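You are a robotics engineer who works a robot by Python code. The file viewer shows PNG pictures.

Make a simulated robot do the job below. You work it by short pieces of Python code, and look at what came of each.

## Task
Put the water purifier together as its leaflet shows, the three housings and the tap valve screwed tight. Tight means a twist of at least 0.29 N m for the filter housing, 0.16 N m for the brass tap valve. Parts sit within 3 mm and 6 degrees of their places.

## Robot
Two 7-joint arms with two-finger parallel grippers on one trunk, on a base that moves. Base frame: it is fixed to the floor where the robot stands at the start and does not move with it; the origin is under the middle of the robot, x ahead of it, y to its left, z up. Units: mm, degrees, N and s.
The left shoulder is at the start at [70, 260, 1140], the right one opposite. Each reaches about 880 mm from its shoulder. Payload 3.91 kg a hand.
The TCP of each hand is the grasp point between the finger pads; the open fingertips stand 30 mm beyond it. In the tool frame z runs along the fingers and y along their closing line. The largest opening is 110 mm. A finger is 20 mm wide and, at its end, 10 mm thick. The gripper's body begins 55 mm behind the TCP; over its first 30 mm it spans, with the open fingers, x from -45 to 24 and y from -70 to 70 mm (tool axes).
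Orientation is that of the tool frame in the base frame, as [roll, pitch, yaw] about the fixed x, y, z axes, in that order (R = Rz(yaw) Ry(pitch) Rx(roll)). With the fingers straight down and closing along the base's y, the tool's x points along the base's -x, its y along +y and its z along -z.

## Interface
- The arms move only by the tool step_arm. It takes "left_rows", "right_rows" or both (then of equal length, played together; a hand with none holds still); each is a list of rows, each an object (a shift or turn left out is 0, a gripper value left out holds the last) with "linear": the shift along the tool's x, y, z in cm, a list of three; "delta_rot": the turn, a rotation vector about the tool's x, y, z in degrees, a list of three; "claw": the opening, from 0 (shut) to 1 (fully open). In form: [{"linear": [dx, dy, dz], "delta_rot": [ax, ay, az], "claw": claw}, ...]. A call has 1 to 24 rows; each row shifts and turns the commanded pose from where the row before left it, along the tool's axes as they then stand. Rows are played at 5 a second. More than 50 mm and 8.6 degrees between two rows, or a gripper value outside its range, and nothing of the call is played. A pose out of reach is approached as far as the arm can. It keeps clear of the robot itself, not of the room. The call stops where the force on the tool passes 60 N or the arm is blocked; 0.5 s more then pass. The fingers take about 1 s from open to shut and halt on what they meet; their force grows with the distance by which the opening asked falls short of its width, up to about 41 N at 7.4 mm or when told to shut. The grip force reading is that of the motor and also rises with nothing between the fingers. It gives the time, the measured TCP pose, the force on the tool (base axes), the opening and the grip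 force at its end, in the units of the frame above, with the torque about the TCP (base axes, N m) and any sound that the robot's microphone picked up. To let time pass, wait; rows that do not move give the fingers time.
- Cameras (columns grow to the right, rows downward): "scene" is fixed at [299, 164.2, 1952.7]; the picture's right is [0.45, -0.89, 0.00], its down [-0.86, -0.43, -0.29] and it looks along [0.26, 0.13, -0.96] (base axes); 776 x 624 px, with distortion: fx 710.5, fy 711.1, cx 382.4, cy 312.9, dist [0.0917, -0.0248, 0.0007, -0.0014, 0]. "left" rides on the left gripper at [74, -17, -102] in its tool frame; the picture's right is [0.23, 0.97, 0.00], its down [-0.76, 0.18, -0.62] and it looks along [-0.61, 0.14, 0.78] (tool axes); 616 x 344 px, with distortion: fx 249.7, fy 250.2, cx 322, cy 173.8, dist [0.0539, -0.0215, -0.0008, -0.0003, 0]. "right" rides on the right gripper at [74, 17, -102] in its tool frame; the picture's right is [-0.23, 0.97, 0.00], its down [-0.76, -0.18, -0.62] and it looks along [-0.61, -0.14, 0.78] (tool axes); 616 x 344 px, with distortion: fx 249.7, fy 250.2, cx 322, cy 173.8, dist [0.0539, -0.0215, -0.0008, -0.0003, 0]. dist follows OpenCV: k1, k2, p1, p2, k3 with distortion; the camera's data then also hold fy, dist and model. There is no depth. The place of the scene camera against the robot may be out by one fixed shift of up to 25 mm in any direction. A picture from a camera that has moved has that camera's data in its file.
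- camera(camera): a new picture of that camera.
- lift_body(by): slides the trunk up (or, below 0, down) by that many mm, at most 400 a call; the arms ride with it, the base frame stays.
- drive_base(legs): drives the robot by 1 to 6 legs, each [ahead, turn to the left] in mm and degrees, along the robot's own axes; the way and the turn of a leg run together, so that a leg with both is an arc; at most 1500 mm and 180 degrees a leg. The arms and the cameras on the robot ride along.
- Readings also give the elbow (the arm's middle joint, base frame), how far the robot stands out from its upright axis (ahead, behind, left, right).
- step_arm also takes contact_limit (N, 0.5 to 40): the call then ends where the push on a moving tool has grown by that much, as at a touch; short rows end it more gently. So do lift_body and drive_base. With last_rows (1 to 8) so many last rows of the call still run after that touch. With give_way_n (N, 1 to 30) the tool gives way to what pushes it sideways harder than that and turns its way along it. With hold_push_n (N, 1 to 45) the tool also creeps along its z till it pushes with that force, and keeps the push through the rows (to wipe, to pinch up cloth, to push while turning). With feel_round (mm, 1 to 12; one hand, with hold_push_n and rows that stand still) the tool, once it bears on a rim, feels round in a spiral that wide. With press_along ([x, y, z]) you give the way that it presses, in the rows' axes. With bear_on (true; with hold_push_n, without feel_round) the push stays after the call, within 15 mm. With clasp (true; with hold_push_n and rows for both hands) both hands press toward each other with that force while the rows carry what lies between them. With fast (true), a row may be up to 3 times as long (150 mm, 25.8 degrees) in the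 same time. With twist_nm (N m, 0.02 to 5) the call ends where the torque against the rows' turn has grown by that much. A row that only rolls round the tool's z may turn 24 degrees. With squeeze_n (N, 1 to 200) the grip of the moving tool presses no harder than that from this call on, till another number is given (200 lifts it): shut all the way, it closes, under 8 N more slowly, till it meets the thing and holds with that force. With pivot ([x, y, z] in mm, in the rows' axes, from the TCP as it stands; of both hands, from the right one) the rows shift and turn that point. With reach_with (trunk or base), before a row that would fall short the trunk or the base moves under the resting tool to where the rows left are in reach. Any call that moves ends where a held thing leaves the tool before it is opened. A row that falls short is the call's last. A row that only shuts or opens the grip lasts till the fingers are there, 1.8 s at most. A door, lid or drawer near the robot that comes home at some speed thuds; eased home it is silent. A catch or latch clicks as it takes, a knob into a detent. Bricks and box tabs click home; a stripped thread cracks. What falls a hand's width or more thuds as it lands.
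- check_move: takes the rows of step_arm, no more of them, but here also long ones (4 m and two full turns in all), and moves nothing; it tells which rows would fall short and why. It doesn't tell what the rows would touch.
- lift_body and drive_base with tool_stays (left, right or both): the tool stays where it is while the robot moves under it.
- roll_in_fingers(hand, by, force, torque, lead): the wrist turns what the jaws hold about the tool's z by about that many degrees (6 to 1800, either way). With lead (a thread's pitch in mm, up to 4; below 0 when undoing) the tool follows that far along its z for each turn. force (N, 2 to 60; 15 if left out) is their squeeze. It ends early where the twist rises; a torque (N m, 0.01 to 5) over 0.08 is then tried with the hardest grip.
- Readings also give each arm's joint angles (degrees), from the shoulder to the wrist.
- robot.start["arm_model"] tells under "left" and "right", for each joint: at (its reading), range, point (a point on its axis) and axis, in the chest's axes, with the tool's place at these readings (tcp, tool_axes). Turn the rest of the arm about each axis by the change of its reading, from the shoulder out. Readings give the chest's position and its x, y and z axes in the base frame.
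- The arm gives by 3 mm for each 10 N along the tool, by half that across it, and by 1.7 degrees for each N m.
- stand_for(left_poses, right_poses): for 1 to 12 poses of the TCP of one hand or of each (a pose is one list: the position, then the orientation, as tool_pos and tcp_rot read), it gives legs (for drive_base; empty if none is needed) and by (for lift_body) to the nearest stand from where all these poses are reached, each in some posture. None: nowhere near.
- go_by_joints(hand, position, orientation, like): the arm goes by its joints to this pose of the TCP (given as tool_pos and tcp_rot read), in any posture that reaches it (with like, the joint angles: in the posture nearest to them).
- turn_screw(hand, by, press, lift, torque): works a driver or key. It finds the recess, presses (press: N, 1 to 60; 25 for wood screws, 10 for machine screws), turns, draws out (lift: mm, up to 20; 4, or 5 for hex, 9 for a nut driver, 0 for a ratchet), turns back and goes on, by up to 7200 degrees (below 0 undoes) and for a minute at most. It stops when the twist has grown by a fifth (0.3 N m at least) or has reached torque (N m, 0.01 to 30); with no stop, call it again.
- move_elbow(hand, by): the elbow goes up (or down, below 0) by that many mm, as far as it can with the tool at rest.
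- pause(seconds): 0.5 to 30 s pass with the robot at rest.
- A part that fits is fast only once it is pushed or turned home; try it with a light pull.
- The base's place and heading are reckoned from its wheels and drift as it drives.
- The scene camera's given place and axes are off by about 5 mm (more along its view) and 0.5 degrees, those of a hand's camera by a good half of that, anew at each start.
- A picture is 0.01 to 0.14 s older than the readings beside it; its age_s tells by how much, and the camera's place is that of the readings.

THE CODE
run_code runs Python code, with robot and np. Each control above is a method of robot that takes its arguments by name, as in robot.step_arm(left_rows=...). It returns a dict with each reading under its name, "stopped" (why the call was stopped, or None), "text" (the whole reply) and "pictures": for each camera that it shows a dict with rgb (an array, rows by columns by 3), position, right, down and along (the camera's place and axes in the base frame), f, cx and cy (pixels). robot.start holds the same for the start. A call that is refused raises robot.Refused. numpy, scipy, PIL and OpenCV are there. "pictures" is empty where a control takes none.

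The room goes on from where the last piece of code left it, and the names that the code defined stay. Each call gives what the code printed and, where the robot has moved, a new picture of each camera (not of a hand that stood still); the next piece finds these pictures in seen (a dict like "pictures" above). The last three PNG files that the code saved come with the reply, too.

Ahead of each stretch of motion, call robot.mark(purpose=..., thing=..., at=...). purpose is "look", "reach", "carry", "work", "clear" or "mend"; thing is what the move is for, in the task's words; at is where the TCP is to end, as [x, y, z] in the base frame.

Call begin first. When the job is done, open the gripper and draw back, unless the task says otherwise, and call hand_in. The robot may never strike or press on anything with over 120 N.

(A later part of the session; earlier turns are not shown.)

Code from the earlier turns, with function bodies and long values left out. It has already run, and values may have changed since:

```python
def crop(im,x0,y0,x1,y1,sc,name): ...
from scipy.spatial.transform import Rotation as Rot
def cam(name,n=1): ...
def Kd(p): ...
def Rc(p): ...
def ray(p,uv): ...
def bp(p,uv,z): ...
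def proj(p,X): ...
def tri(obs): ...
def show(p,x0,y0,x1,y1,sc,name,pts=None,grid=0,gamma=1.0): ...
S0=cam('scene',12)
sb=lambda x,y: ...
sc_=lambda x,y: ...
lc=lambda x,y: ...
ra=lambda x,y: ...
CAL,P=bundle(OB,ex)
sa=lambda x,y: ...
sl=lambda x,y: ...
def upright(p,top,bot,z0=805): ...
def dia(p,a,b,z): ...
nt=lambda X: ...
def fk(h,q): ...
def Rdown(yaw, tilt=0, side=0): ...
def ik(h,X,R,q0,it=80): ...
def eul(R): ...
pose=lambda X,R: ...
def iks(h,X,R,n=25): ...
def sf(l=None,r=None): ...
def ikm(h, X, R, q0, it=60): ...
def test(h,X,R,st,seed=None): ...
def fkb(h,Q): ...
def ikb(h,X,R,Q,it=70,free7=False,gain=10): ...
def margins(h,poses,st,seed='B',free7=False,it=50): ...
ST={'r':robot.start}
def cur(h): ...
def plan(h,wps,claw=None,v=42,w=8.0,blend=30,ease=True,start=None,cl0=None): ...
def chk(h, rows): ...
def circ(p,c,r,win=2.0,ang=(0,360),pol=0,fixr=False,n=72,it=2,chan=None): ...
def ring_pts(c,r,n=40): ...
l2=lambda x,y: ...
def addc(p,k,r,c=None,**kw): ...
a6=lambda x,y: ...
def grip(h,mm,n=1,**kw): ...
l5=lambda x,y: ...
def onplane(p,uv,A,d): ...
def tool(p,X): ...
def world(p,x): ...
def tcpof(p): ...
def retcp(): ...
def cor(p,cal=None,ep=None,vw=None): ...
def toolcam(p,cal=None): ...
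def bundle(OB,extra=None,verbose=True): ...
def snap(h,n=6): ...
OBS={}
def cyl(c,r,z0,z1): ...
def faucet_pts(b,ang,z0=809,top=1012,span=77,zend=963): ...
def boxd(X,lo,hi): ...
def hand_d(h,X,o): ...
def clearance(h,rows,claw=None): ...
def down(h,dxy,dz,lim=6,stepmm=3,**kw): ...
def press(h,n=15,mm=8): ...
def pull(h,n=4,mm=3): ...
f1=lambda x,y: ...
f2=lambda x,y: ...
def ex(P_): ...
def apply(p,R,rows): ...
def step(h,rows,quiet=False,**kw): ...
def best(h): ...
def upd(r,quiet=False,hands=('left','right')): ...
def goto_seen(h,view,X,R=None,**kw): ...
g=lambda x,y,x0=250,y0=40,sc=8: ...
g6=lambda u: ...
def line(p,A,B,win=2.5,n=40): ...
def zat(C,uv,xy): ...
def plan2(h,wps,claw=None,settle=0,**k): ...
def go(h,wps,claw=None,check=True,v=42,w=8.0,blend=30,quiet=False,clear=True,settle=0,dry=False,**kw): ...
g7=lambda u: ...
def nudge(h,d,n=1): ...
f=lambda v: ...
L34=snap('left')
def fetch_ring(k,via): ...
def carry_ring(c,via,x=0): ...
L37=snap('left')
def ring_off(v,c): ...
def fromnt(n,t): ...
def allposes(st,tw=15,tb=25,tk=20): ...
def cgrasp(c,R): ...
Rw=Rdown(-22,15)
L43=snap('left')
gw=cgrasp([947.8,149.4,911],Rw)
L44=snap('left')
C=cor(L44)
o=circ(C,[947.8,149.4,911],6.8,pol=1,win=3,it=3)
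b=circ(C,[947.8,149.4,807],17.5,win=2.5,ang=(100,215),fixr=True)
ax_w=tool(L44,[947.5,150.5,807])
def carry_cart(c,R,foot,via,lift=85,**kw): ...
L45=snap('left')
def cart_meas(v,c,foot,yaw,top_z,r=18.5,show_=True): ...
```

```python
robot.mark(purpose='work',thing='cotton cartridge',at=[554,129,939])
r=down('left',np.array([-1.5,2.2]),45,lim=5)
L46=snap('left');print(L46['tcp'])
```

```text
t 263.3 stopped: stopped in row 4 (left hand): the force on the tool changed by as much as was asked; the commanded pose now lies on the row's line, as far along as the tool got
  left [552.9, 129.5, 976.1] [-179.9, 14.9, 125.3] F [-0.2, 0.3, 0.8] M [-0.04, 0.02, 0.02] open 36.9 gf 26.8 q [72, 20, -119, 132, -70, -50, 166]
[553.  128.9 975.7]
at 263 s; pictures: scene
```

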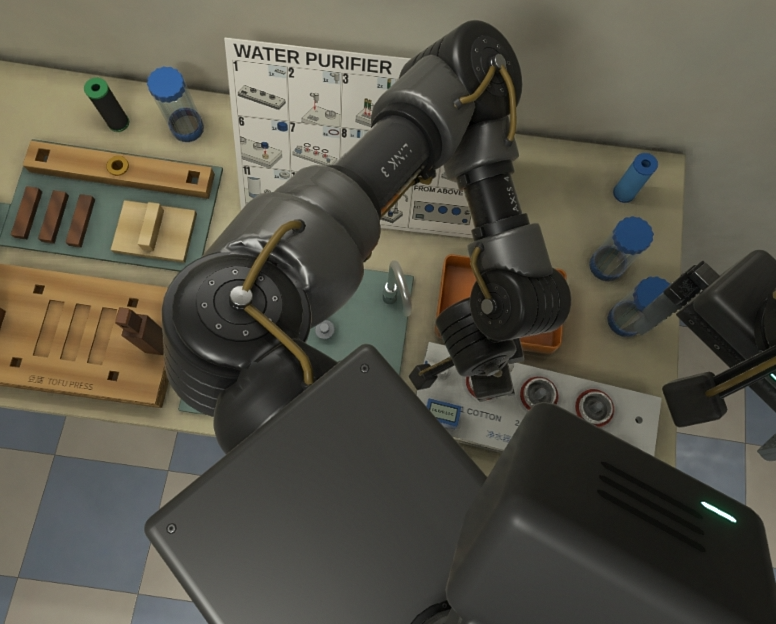

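```python
cc,ft,tp=cart_meas(L46,P['col1'],ax_w,-55,102.5)
R3=snap('right');show(R3,350,0,440,60,12,'b.png',gamma=.7)
print(ST['r']['left_elbow'])
```

```text
collar [558.5 122.4 856.3] 21.02 0.1 ring [558.6 122.2 843.2]
foot [557.5 122.2 875.7] 0.09 [557.5 122.2 875.7] 18.43 top [555.3 123.9 978.2] 6.92 [555.8 123.8 978.2] 17.29 pred [555.7 123.5 875.7]
[722.6, 293.0, 1291.8]
at 263 s; pictures: a.png, b.png
```

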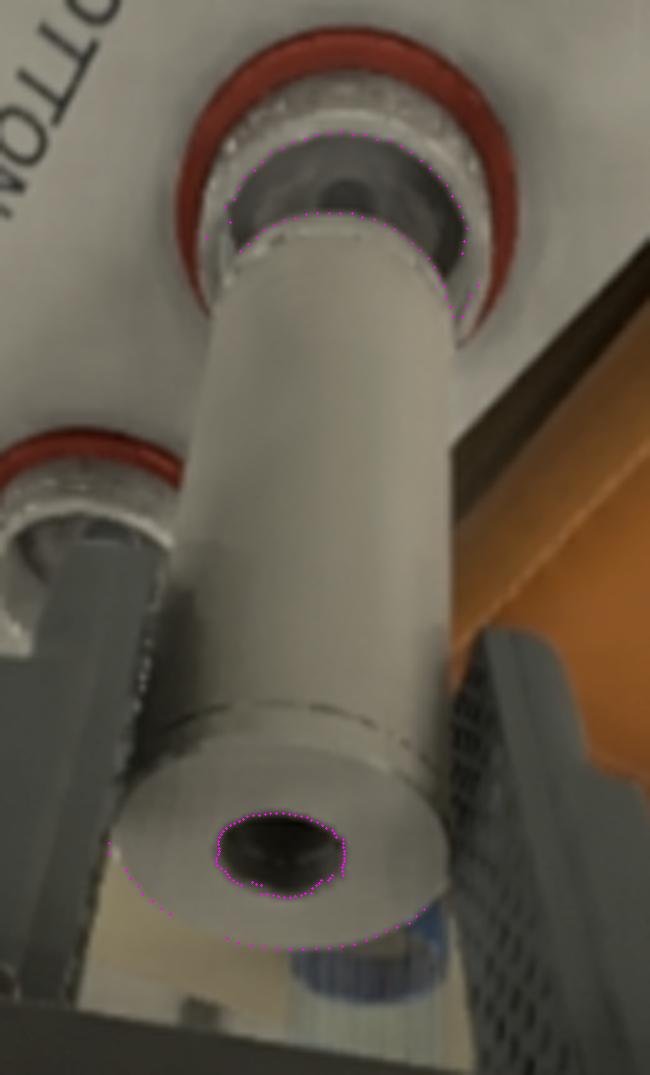

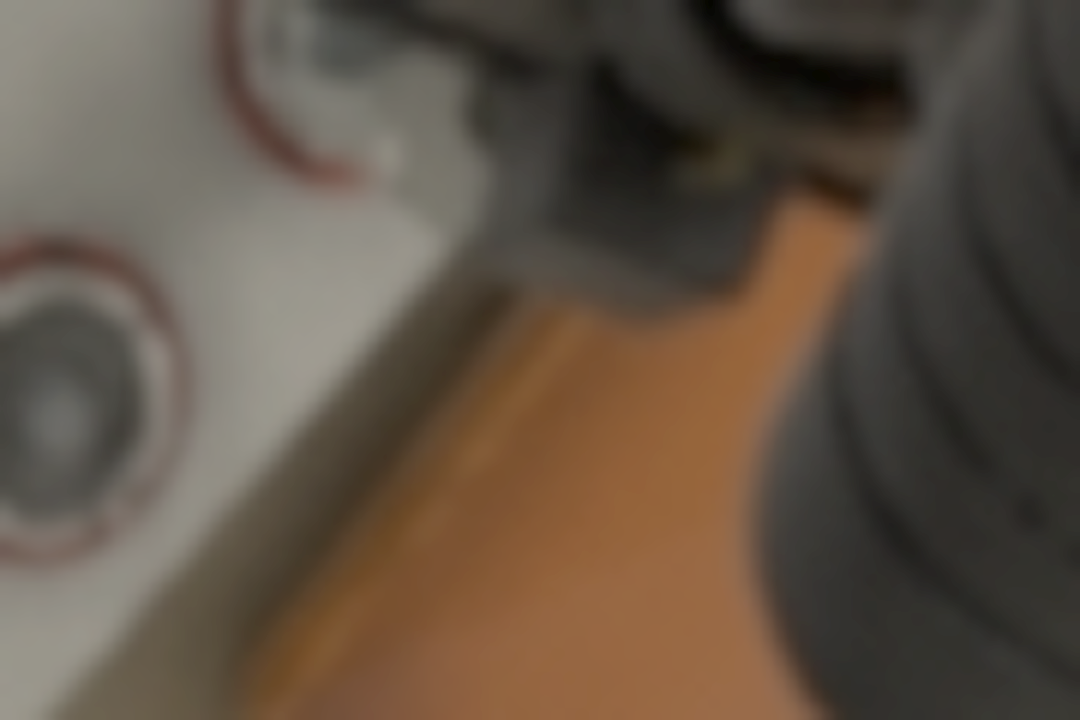

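```python
for v in(L45,L46):
    C=cor(v)
    print(circ(C,[558.5,123,843.2],29,chan=[1,-1,0],pol=-1,win=3,ang=[(125-115,125-70),(125+70,125+115)])[:3], circ(C,[558.5,123,839.2],29,chan=[1,-1,0],pol=-1,win=3,ang=[(125-75,125+75)])[:3])
    print(' col2',circ(C,[576,39,839.2],29,chan=[1,-1,0],pol=-1,win=4,ang=[(100,200)],fixr=True)[:3],' knob',circ(C,bp(C,[176,165],873),15,chan=[-1,0,1],pol=-1,win=4,ang=[(200,400)],fixr=True)[:3])
for v in(L34,L37):
    C=cor(v);c=P['col1'] if v is L34 else P['col2'];print(circ(C,[c[0],c[1],839.2],29,chan=[1,-1,0],pol=-1,win=3,ang=[(102-65,102+65)])[:3])
C=cor(L46);print(bp(C,[160.5,150],839.2),P['c_fr'])
show(L46,140,0,440,210,5,'a.png',pts=proj(C,np.r_[ring_pts([*P['col1'][:2],843.2],29),ring_pts([*P['col2'][:2],843.2],29),ring_pts([*P['col3'][:2],843.2],29),ring_pts([542,-122.5,873],15),[P['c_fr'],P['c_rr'],P['c_fl']]]))
```

```text
(array([558.9, 123.2, 843.2]), np.float64(28.84611476425682), np.float64(0.11678336689732483)) (array([559.5, 122.8, 839.2]), np.float64(29.145213793135458), np.float64(0.09949840487508155))
 col2 (array([577.1,  38.3, 839.2]), 29, np.float64(0.12029148414569768))  knob (array([ 542.6, -117.1,  873. ]), 15, np.float64(0.24450688349662375))
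(array([558.7, 122.1, 843.2]), np.float64(28.91289050895495), np.float64(0.1530415290034668)) (array([559.2, 121.7, 839.2]), np.float64(29.005785321842534), np.float64(0.04827958805799604))
 col2 (array([577.1,  36.3, 839.2]), 29, np.float64(0.13330710338929563))  knob (array([ 540.5, -107.8,  873. ]), 15, np.float64(0.44912338256332873))
(array([558.2, 121.2, 839.2]), np.float64(29.409080032128287), np.float64(0.07973768260583114))
(array([576.6,  35.8, 839.2]), np.float64(29.70776860049109), np.float64(0.05456373092317257))
[ 519.2 -144.7  839.2] [ 522.6 -161.7  839.2]
at 263 s; pictures: a.png
```

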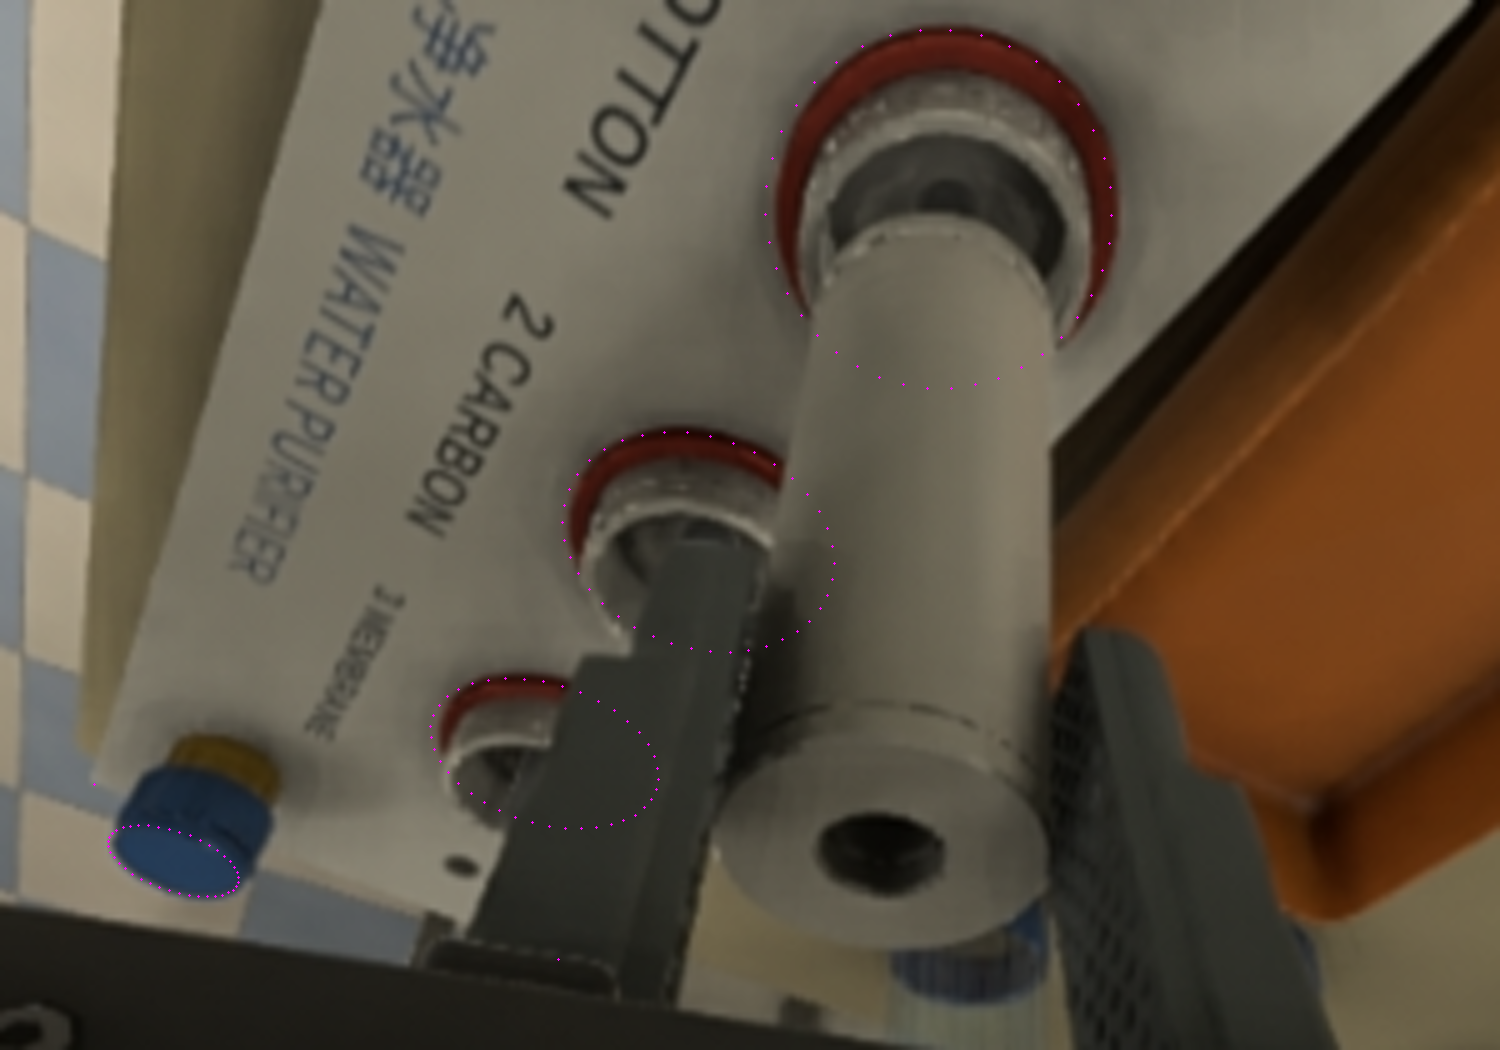

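```python
C=cor(L46)
for z in(869,872): print(circ(C,[559,120,z],18.5,win=3,ang=(50,200),it=3)[:3])
nudge('left',[-.9,2.3,1.0])
r=down('left',np.zeros(2),40,lim=5)
L47=snap('left');print(L47['tcp'])
```

```text
(array([560.2, 119.4, 869. ]), np.float64(19.12327888525644), np.float64(0.0696080170313369))
(array([559. , 120.6, 872. ]), np.float64(18.849491935798433), np.float64(0.07324023159055848))
t 267.6 stopped: stopped in row 13 (left hand): the force on the tool changed by as much as was asked; the commanded pose now lies on the row's line, as far along as the tool got
  left [552.4, 131.2, 946.3] [-179.9, 15.2, 125.3] F [-0.5, 0.8, 0.5] M [0.0, 0.03, -0.01] open 36.9 gf 27.0 q [67, 24, -118, 127, -64, -53, 155]
[552.3 131.  945.9]
at 268 s; pictures: scene, left
```

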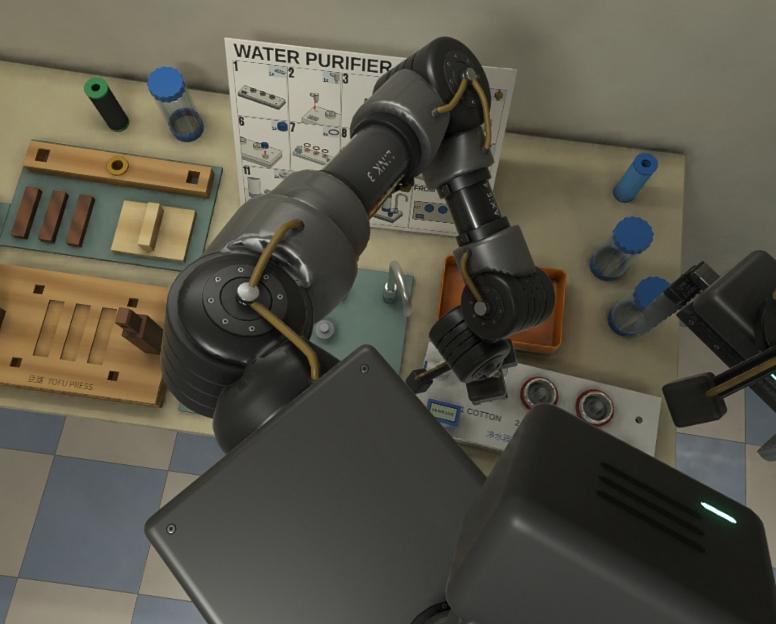

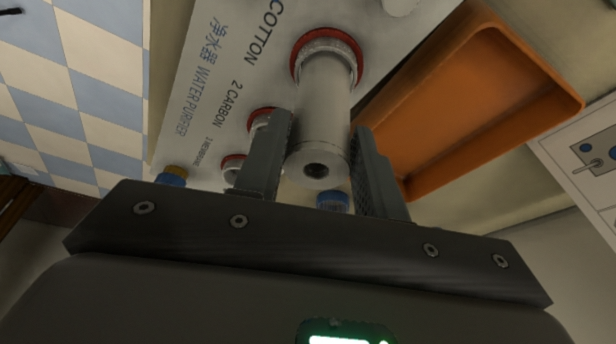

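```python
r=down('left',np.zeros(2),7.5,lim=13,stepmm=1.5)
```

```text
t 268.9 stopped: stopped in row 4 (left hand): the force on the tool changed by as much as was asked; the commanded pose now lies on the row's line, as far along as the tool got
  left [552.6, 131.3, 946.2] [-180.0, 15.3, 125.3] F [0.0, 0.4, 0.0] M [0.02, -0.02, -0.01] open 36.7 gf 26.9 q [67, 24, -118, 127, -64, -53, 155]
at 269 s; pictures: scene
```

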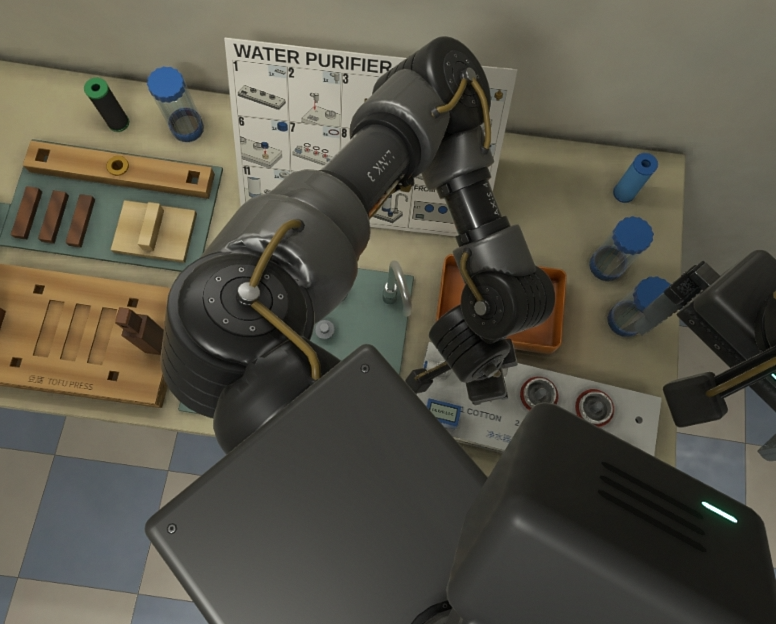

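```python
HELD={'left':None}
def clearance(h,rows,claw=None):
    p,R=best(h);o=ST['r'][h+'_opening'];out={};H=HELD.get(h)
    for i,r in enumerate(rows):
        for k in range(3):
            p=p+R@np.array(r.get('linear',[0,0,0]))*10/3
            if k==1:R=R@Rot.from_rotvec(np.radians(r.get('delta_rot',[0,0,0]))).as_matrix()
            if claw is not None: o+=np.clip(claw-o,-7,7)
            for n_,X in OBS.items():
                Y=(X-p)@R;d=hand_d(h,Y,o).min()
                if d<40: out[n_]=min(out.get(n_,999),int(d))
                if H is not None:
                    d=np.linalg.norm(Y[:,None]-H[None],axis=2).min()
                    if d<30: out['held-'+n_]=min(out.get('held-'+n_,999),int(d))
    return out
S=cor(S0)
for k,uv,z in[('blue',sa(696,201),906),('hA',sa(624,626),932),('hB',sa(752,991),932),('black',sl(205,260),906),('hC',sl(762,215),932)]:
    P[k]=bp(S,uv,z);OBS[k]=cyl(P[k],19 if k[0]!='h' else 30,802,P[k][2]+3);print(k,P[k])
cr=[np.array(c) for c in[(593,223,855),(652,38,855),(780,76,855),(715,263,855)]]
OBS['tray']=np.concatenate([np.linspace(cr[i],cr[(i+1)%4],15) for i in range(4)])
COL=[np.array([558.3,122.3]),np.array([576,38.]),np.array([593.5,-46.])]
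robot.mark(purpose='clear',thing='cotton cartridge',at=[552,131,995])
grip('left',58,quiet=True)
p,R=best('left');Rk=Rdown(52,20);gk=cgrasp(P['black'],Rk);OBS.pop('black')
robot.mark(purpose='reach',thing='carbon cartridge',at=gk.tolist())
W=[(p+[0,0,52],Rdown(-62,15)),([715,215,1000],Rdown(-45,15)),([700,370,1000],Rdown(-15,15)),([640,620,995],Rdown(25,18)),(gk+[0,0,85],Rk),(gk+[0,0,45],None)]
go('left',W,blend=50,dry=True)
```

```text
blue [980.5  36.1 906. ]
hA [842.9  14.  932. ]
hB [764.8 -47.8 932. ]
black [710.6 896.7 906. ]
hC [758.7 787.  932. ]
24 every row is in reach
clearance {'faucet': 36, 'hC': 37, 'wall': 37}
at 270 s; pictures: scene, left
```

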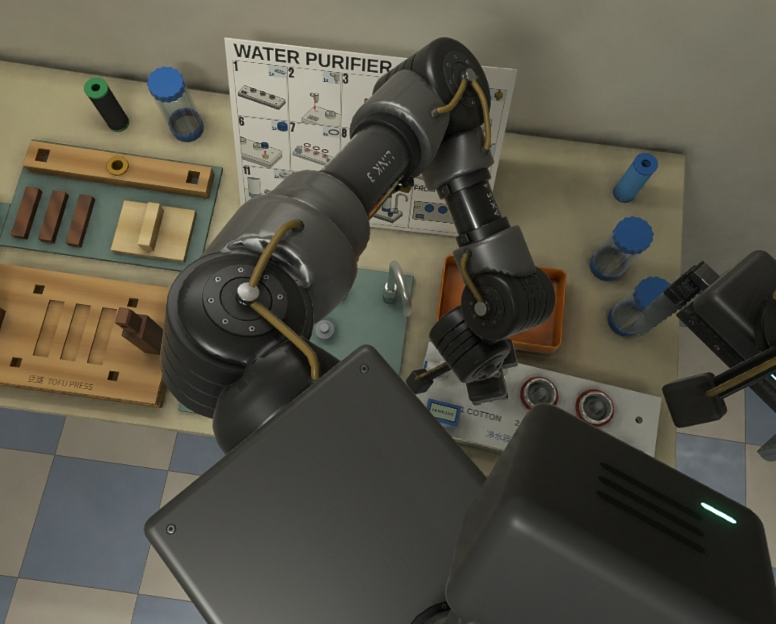

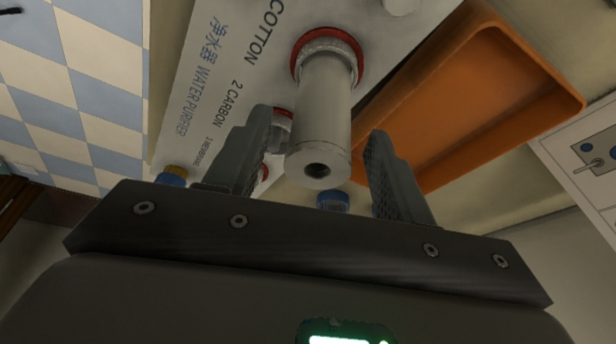

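```python
OBS['c1']=cyl(COL[0],19,840,945)
W[0]=(p+[0,0,60],Rdown(-62,15))
go('left',W,blend=50,clear=6)
L48=snap('left');C=cor(L48)
o=circ(C,P['black'],6.85,pol=1,win=4,it=3);o2=circ(C,o[0],17.6,win=2,ang=(-30,140));print(o[:3],o2[:3],L48['tcp'])
b=circ(C,[o[0][0],o[0][1],801],19,win=3,ang=(232-65,232+65),fixr=True,it=3);print(b[:3])
show(L48,230,0,420,200,5,'a.png',pts=np.r_[o[3],o2[3],b[3]],gamma=.8)
```

```text
clearance {'c1': 7, 'faucet': 36, 'hC': 37, 'wall': 38}
t 274.9 stopped: no
  left [708.4, 890.9, 945.3] [-179.9, 19.9, -128.2] F [-0.5, 0.6, 0.3] M [0.02, -0.02, -0.01] open 57.8 gf 0.0 q [49, 82, -137, 47, 2, 18, 172]
   landed off [ 1.  -1.7 -1.8] [-0.1 -0.  -0.2]
(array([710.6, 896.8, 906. ]), np.float64(6.888419603298167), np.float64(0.0978320609440857)) (array([710.6, 896.7, 906. ]), np.float64(18.576170194493816), np.float64(0.09677573429225639)) [707.3 890.7 945.1]
(array([711.8, 898.7, 801. ]), 19, np.float64(0.09769260361761489))
at 275 s; pictures: scene, left, a.png
```

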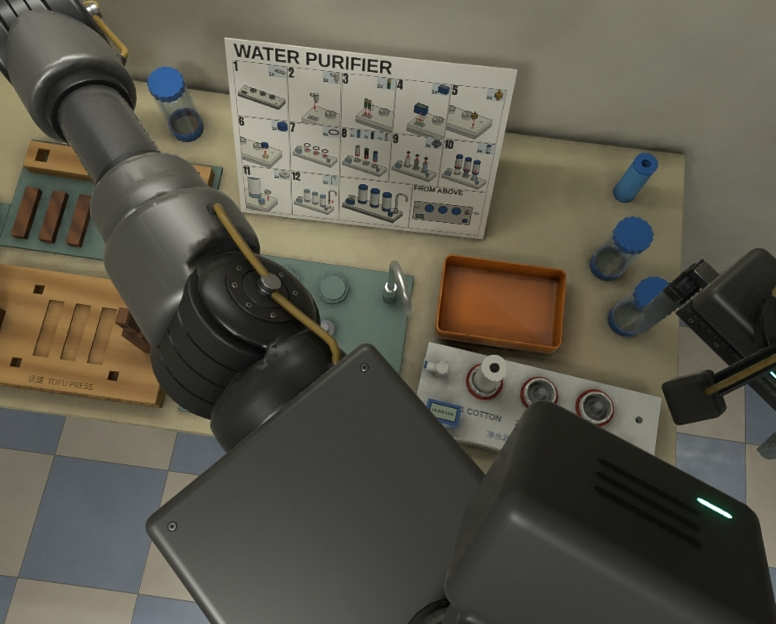

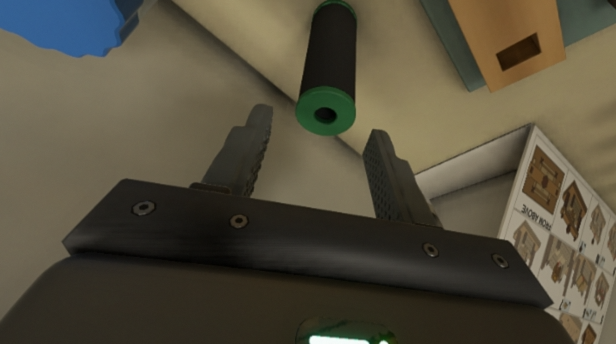

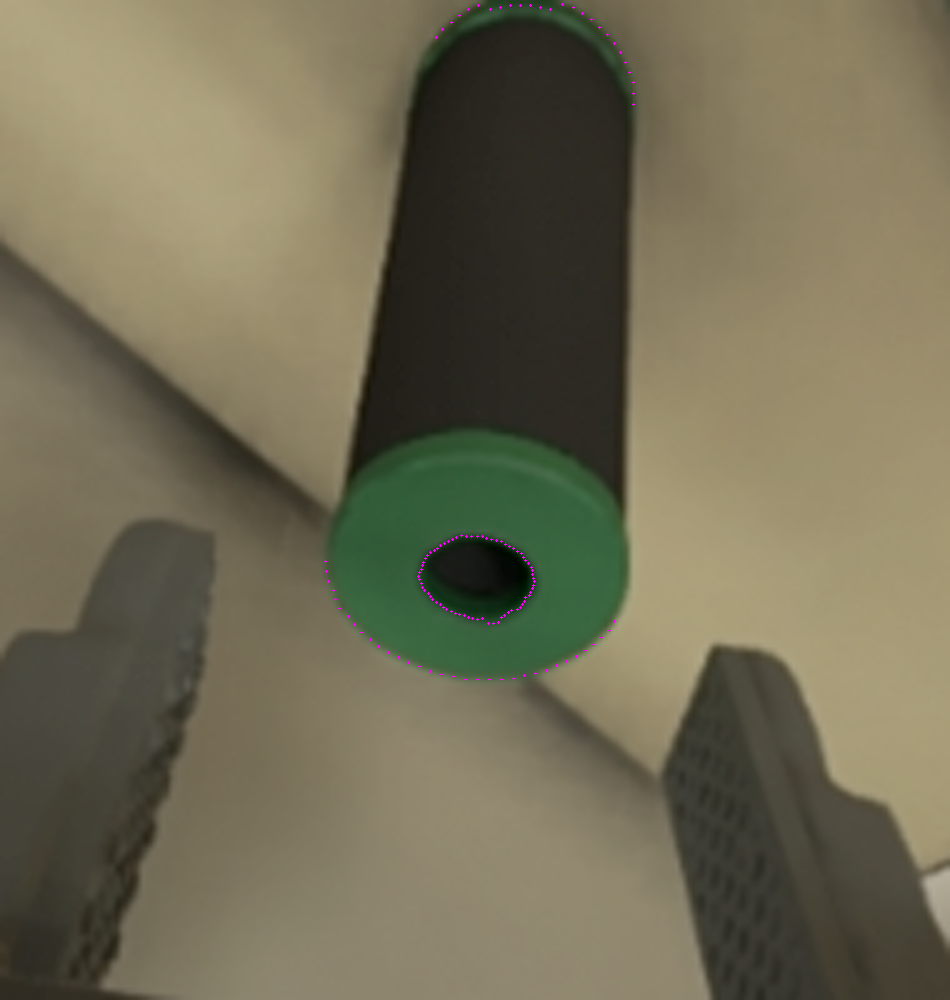

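```python
C=cor(L46);ft=circ(C,[559,120,869],19,win=3,ang=(60,190),it=3,fixr=True)[0];ft_t=tool(L46,ft)
C=cor(L47);ro=circ(C,[558.5,122.5,839.2],29,chan=[1,-1,0],pol=-1,win=3,ang=[(50,200)],fixr=True)[0];oc=circ(C,[558.5,122.5,856.3],23.3,win=2,ang=[(10,50),(200,240)],fixr=True)[0];ic=circ(C,[558.5,122.5,856.3],20.55,pol=1,win=2,ang=[(60,190)],fixr=True)[0]
print('seated foot',world(L47,ft_t),'ring',ro,'collar',oc,ic)
Rk=Rdown(45,20);gk=cgrasp([711.2,897.6,905],Rk)
goto_seen('left',L48,gk,Rk,v=25)
grip('left',0,squeeze_n=30)
L49=snap('left');print(L49['tcp'])
```

```text
seated foot [559.7 121.1 839.2] ring [559.9 121.  839.2] collar [557.4 122.9 856.3] [558.6 122.4 856.3]
clearance {'hC': 15, 'wall': 18}
t 275.9 stopped: no
  left [706.8, 895.9, 899.3] [-179.8, 19.6, -134.7] F [-0.5, -0.4, 0.2] M [-0.01, 0.05, -0.01] open 57.8 gf 0.0 q [18, 72, -115, 27, 10, 26, 174]
   landed off [-1.3  0.5 -3.2] [-0.4  0.1  0.2]
t 277.0 stopped: no
  left [706.8, 895.6, 899.3] [-179.8, 20.1, -134.6] F [0.4, -0.8, 0.9] M [-0.01, 0.01, 0.0] open 37.2 gf 27.2 q [19, 72, -115, 28, 11, 25, 173]
[706.1 894.7 899.6]
at 277 s; pictures: scene, left
```

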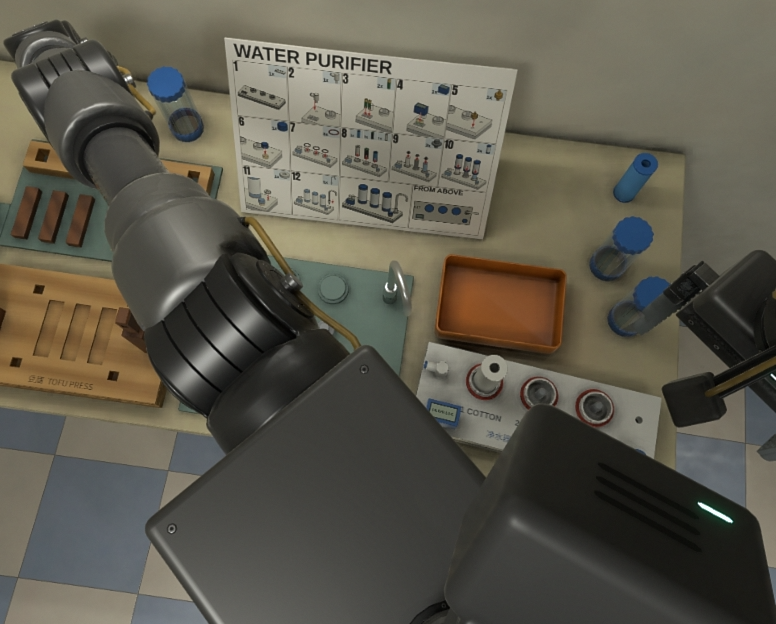

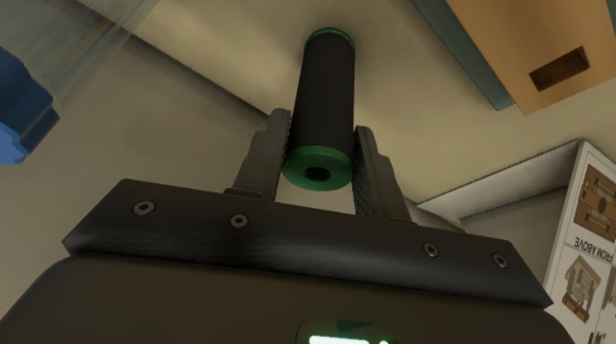

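```python
def held_cyl(v,c,r,z0,z1): return np.array([tool(v,x) for x in cyl(c,r,z0,z1)])
C=cor(L49);ft=circ(C,[711,897,801.5],18.3,win=3,ang=(225-65,225+65),it=3,fixr=True);tp=circ(C,[711,897,906],6.85,pol=1,win=3,it=3);print(ft[:3],tp[:3])
ax_k=tool(L49,ft[0]);HELD['left']=held_cyl(L49,ft[0],19,801.5,906)
p,R=best('left');Rp=Rdown(-62,20);X=np.array([*COL[1],881.])-Rp@ax_k
W=[(p+[0,0,100],Rdown(25,20)),([620,800,1003],Rdown(10,20)),([640,620,1003],Rdown(-10,20)),([700,370,1003],Rdown(-35,20)),([720,200,1003],Rdown(-55,20)),(X+[0,0,25],Rp),(X,None)]
go('left',W,blend=45,dry=True)
```

```text
(array([710. , 897.9, 801.5]), 18.3, np.float64(0.09183189168997075)) (array([708.5, 896. , 906. ]), np.float64(7.026835224724241), np.float64(0.1982265442522153))
27 every row is in reach
clearance {'hC': 20, 'wall': 21, 'faucet': 29, 'c1': 36, 'held-c1': 18}
at 277 s; pictures: scene
```

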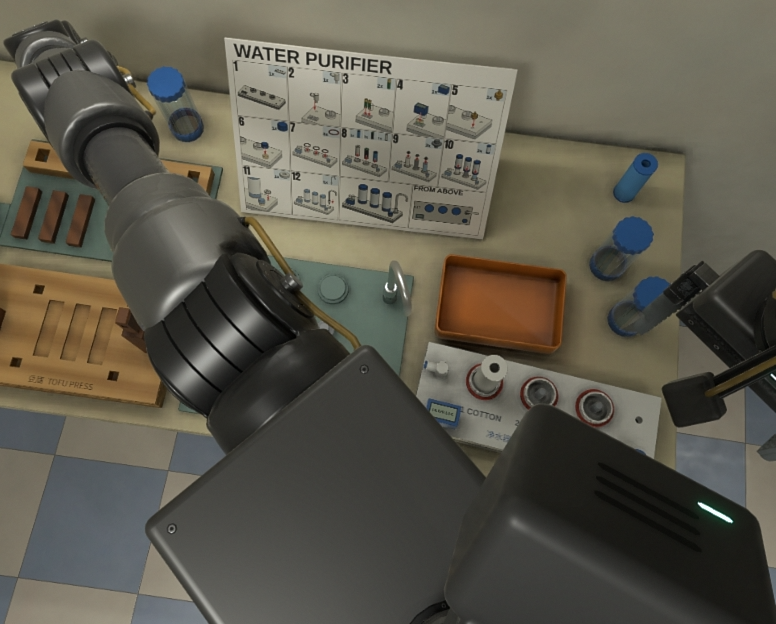

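```python
robot.mark(purpose='carry',thing='carbon cartridge',at=(X-[0,0,42]).tolist())
W[0]=(p+[0,0,100],Rdown(30,20))
print(len(plan2('left',W,v=49,w=8.4,blend=45)))
go('left',W,blend=45,v=49,w=8.4)
L50=snap('left');print(L50['tcp'])
def cart_meas(v,c,foot,yaw):
    C=cor(v);fp=world(v,foot);a0=yaw+180
    i=circ(C,[c[0],c[1],856.3],20.55,pol=1,win=3,ang=(a0-70,a0+70),it=3,fixr=True)
    ro=circ(C,[i[0][0],i[0][1],843.2],29,chan=[1,-1,0],pol=-1,win=2,ang=[(a0-110,a0-75),(a0+75,a0+110)],fixr=True)
    b=circ(C,fp,18.3,win=2,ang=(a0-65,a0+65),fixr=True,it=3)
    print('collar',i[0],round(i[2],2),'ring',ro[0],'foot',b[0],round(b[2],2),'pred',fp)
    show(v,260,0,390,120,8,'a.png',pts=np.r_[i[3],b[3],ro[3]],gamma=.8)
    return i[0],b[0]
cc,ft=cart_meas(L50,COL[1],ax_k,-62)
```

```text
23
clearance {'hC': 21, 'wall': 21, 'faucet': 25, 'c1': 34, 'held-c1': 14}
t 282.8 stopped: no
  left [570.5, 41.6, 978.0] [179.8, 20.1, 117.8] F [0.3, -0.1, -1.3] M [0.01, -0.02, -0.01] open 37.2 gf 27.3 q [69, 17, -108, 121, -68, -47, 148]
   landed off [-3.4 -0.7 -1.1] [-0.  -0.2 -0.1]
[570.8  41.2 977.9]
collar [575.1  38.  856.3] 0.09 ring [575.   37.3 843.2] foot [572.8  37.  879.9] 0.15 pred [573.3  36.8 879.9]
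at 283 s; pictures: scene, left, a.png
```

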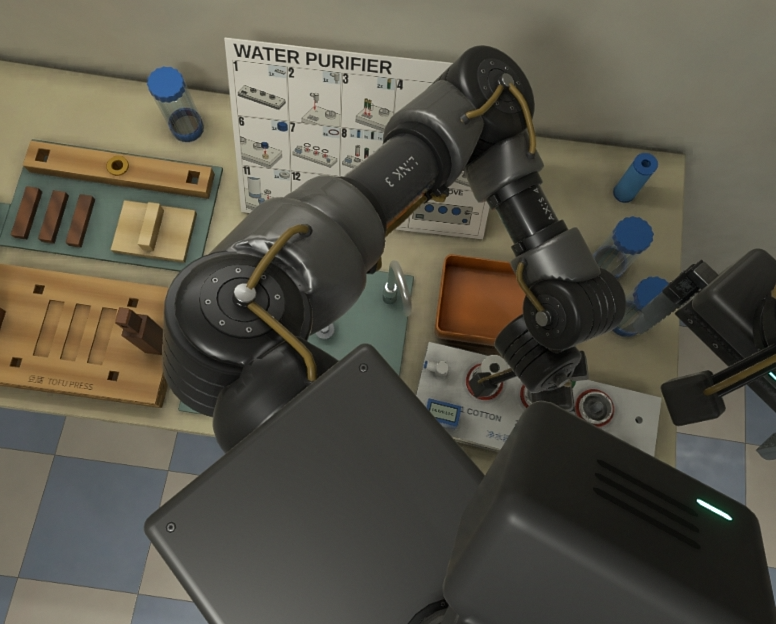

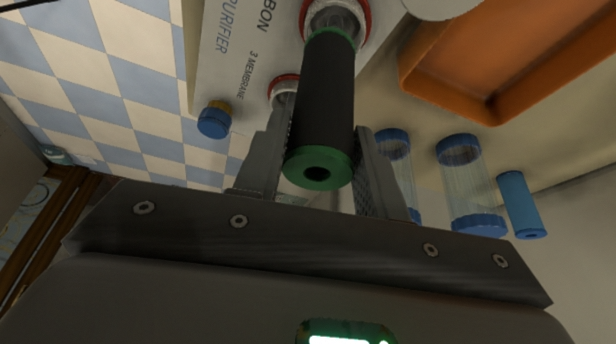

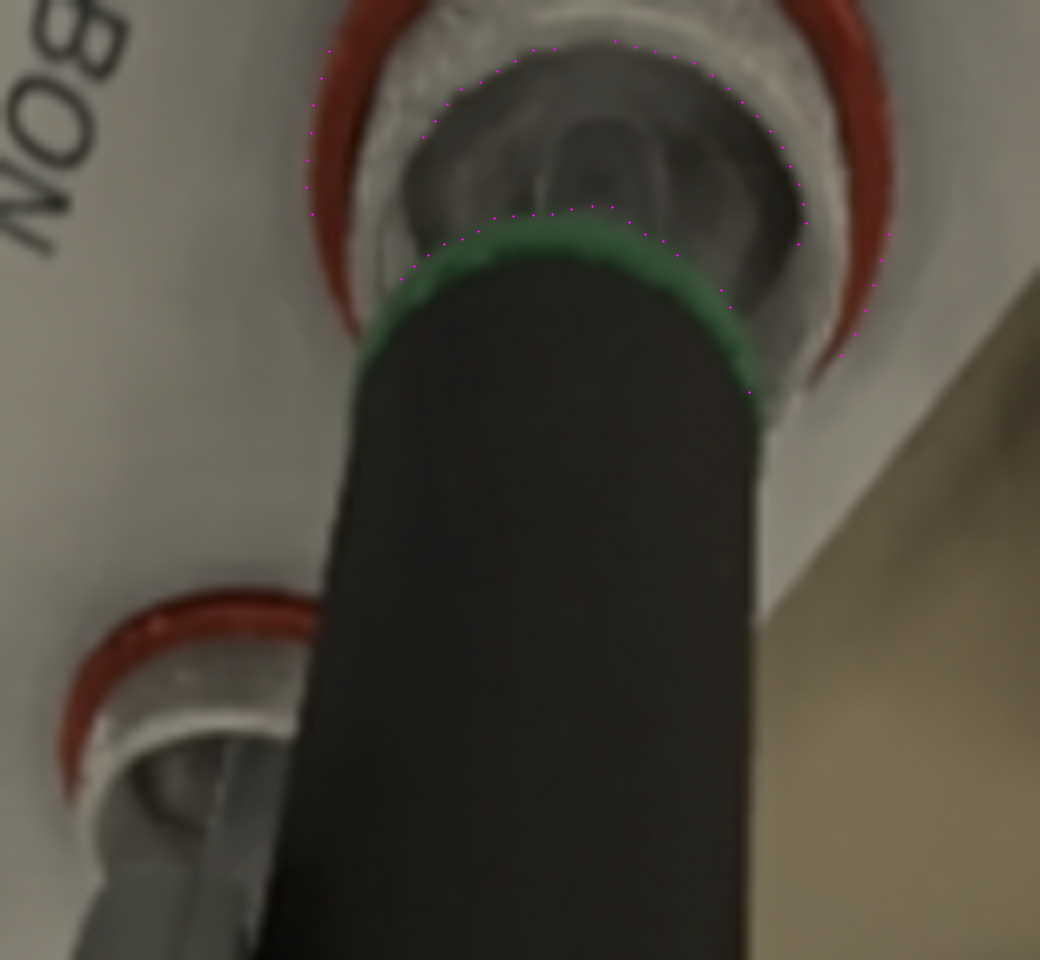

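```python
robot.mark(purpose='work',thing='carbon cartridge',at=[573,42,937])
r=down('left',np.array([1.9,1.0]),48,lim=6)
L51=snap('left');print(L51['tcp'],world(L51,ax_k))
```

```text
t 286.4 stopped: stopped in row 15 (left hand): the force on the tool changed by as much as was asked; the commanded pose now lies on the row's line, as far along as the tool got
  left [575.1, 42.3, 940.4] [-179.9, 19.6, 117.9] F [-1.2, 1.3, 0.4] M [0.1, 0.14, 0.0] open 37.2 gf 27.0 q [64, 20, -108, 115, -59, -49, 136]
[574.5  42.7 940.2] [576.1  38.9 842.1]
at 286 s; pictures: scene, left
```

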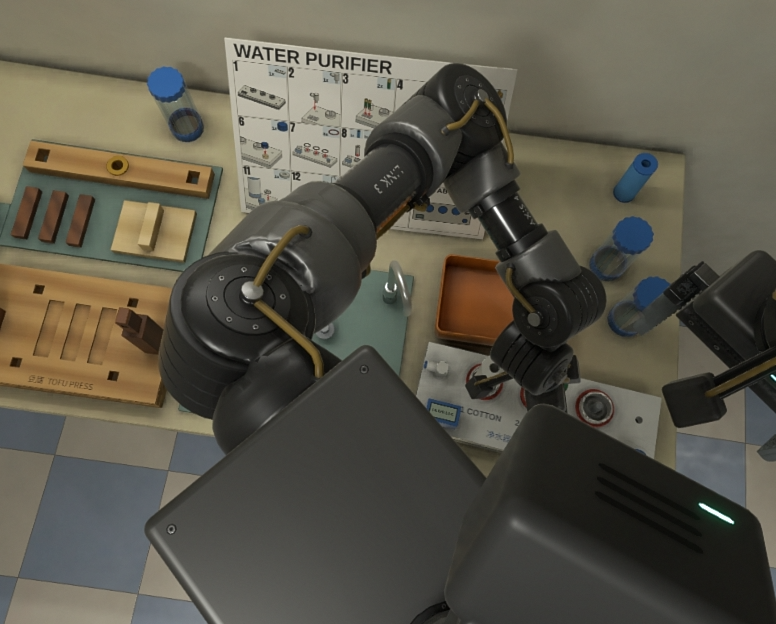

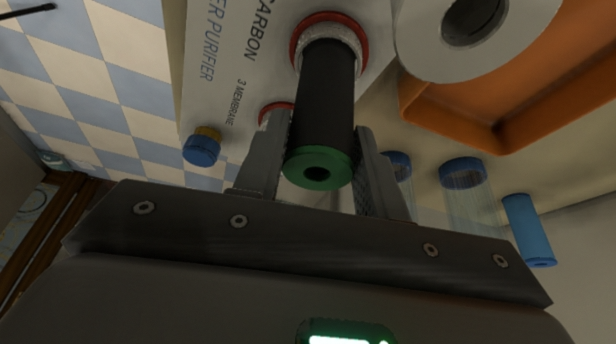

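```python
r=down('left',np.zeros(2),9,lim=13,stepmm=1.5)
L52=snap('left');C=cor(L52)
for z in(943,945,947): print(z,circ(C,[575.5,38,z],6.85,pol=1,win=3,it=3)[:2])
```

```text
t 287.9 stopped: stopped in row 5 (left hand): the force on the tool changed by as much as was asked; the commanded pose now lies on the row's line, as far along as the tool got
  left [574.8, 41.9, 940.4] [180.0, 19.6, 117.9] F [-1.1, 0.7, 1.6] M [0.11, 0.08, 0.02] open 37.2 gf 27.2 q [64, 19, -108, 115, -60, -49, 136]
943 (array([578.1,  35. , 943. ]), np.float64(7.383720886986071))
945 (array([576.2,  37.6, 945. ]), np.float64(7.162274002546856))
947 (array([574.3,  40.2, 947. ]), np.float64(6.947551551851517))
at 288 s; pictures: scene
```

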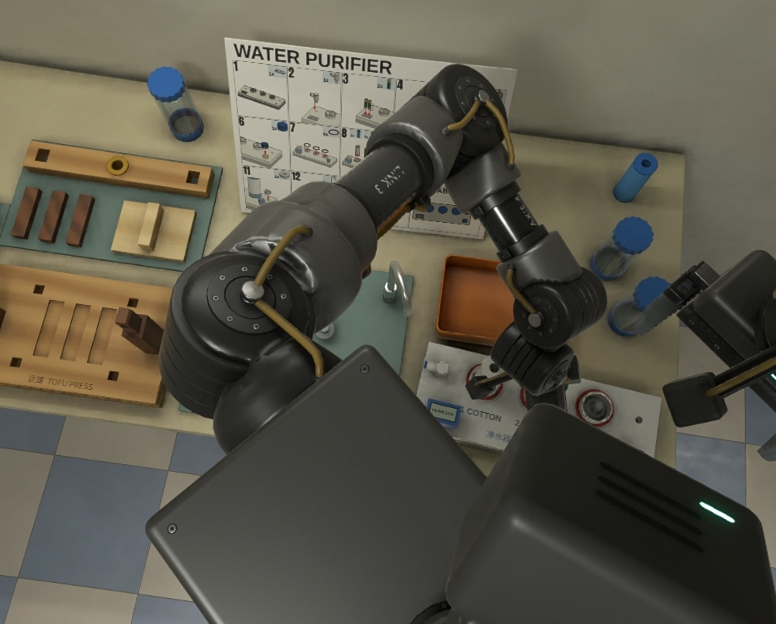

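```python
HELD['left']=None;OBS['c2']=cyl(COL[1],19,840,945)
robot.mark(purpose='clear',thing='carbon cartridge',at=[575,42,1000])
grip('left',58,quiet=True)
p,R=best('left');OBS.pop('blue')
for ya,tl in[(-38,30),(-42,28),(-45,25)]:
    Rb=Rdown(ya,tl);gb=cgrasp([*P['blue'][:2],905],Rb)
    W=[(p+[0,0,66],None),(gb+[-20,10,100],Rb),(gb+[0,0,42],None)]
    go('left',W+[(gb,None)],blend=30,dry=True)
```

```text
14 every row is in reach
clearance {'c2': 6, 'hA': 19, 'wall': 25}
14 every row is in reach
clearance {'c2': 6, 'hA': 21, 'wall': 21}
14 left hand would fall short: row 14 (row 14: joint 3 at its end (1 is at the shoulder); short by 8.0 mm and 0.0 degrees; the last pose is in reach with the trunk moved by -150.0 mm; with reach_with the robot looks for a place from which the rows are in reach)
clearance {'c2': 6, 'hA': 23, 'wall': 17}
at 289 s; pictures: scene, left
```

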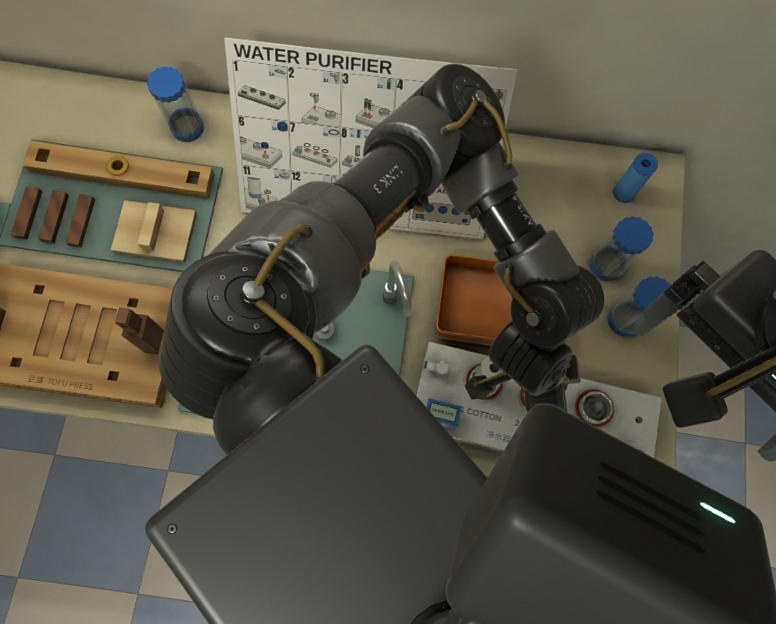

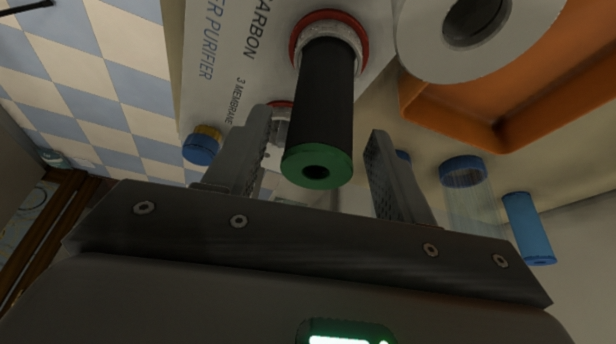

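```python
Rb=Rdown(-38,30);gb=cgrasp([*P['blue'][:2],905],Rb)
robot.mark(purpose='reach',thing='membrane cartridge',at=gb.tolist())
go('left',[(p+[0,0,66],None),(gb+[-20,10,100],Rb),(gb+[0,0,42],None)],blend=30,clear=5)
L53=snap('left');C=cor(L53)
for z in(903,906): 
    o=circ(C,[*P['blue'][:2],z],6.85,pol=1,win=4,it=3);o2=circ(C,o[0],18.3,win=2,ang=(-38-90,-38+90));print(o[:3],o2[:3])
print(L53['tcp'])
show(L53,230,0,420,200,5,'a.png',pts=np.r_[o[3],o2[3]],gamma=.8)
```

```text
clearance {'c2': 6, 'hA': 36, 'wall': 25}
t 292.4 stopped: no
  left [974.9, 41.1, 944.1] [-179.9, 30.0, 141.9] F [0.0, 0.2, 0.9] M [0.02, -0.03, 0.04] open 58.6 gf 0.0 q [69, 16, -99, 38, -35, -6, 98]
   landed off [0.3 0.4 2.1] [-0.1  0.1 -0.1]
(array([983.4,  36. , 903. ]), np.float64(7.032460899674596), np.float64(0.10578104088763318)) (array([983.7,  35.8, 903. ]), np.float64(18.790185325394614), np.float64(0.0881009230512717))
(array([979.9,  38. , 906. ]), np.float64(6.815323457185881), np.float64(0.10883306774706325)) (array([980.2,  37.8, 906. ]), np.float64(18.184396218168434), np.float64(0.08913663425318497))
[975.1  40.2 943.6]
at 292 s; pictures: scene, left, a.png
```

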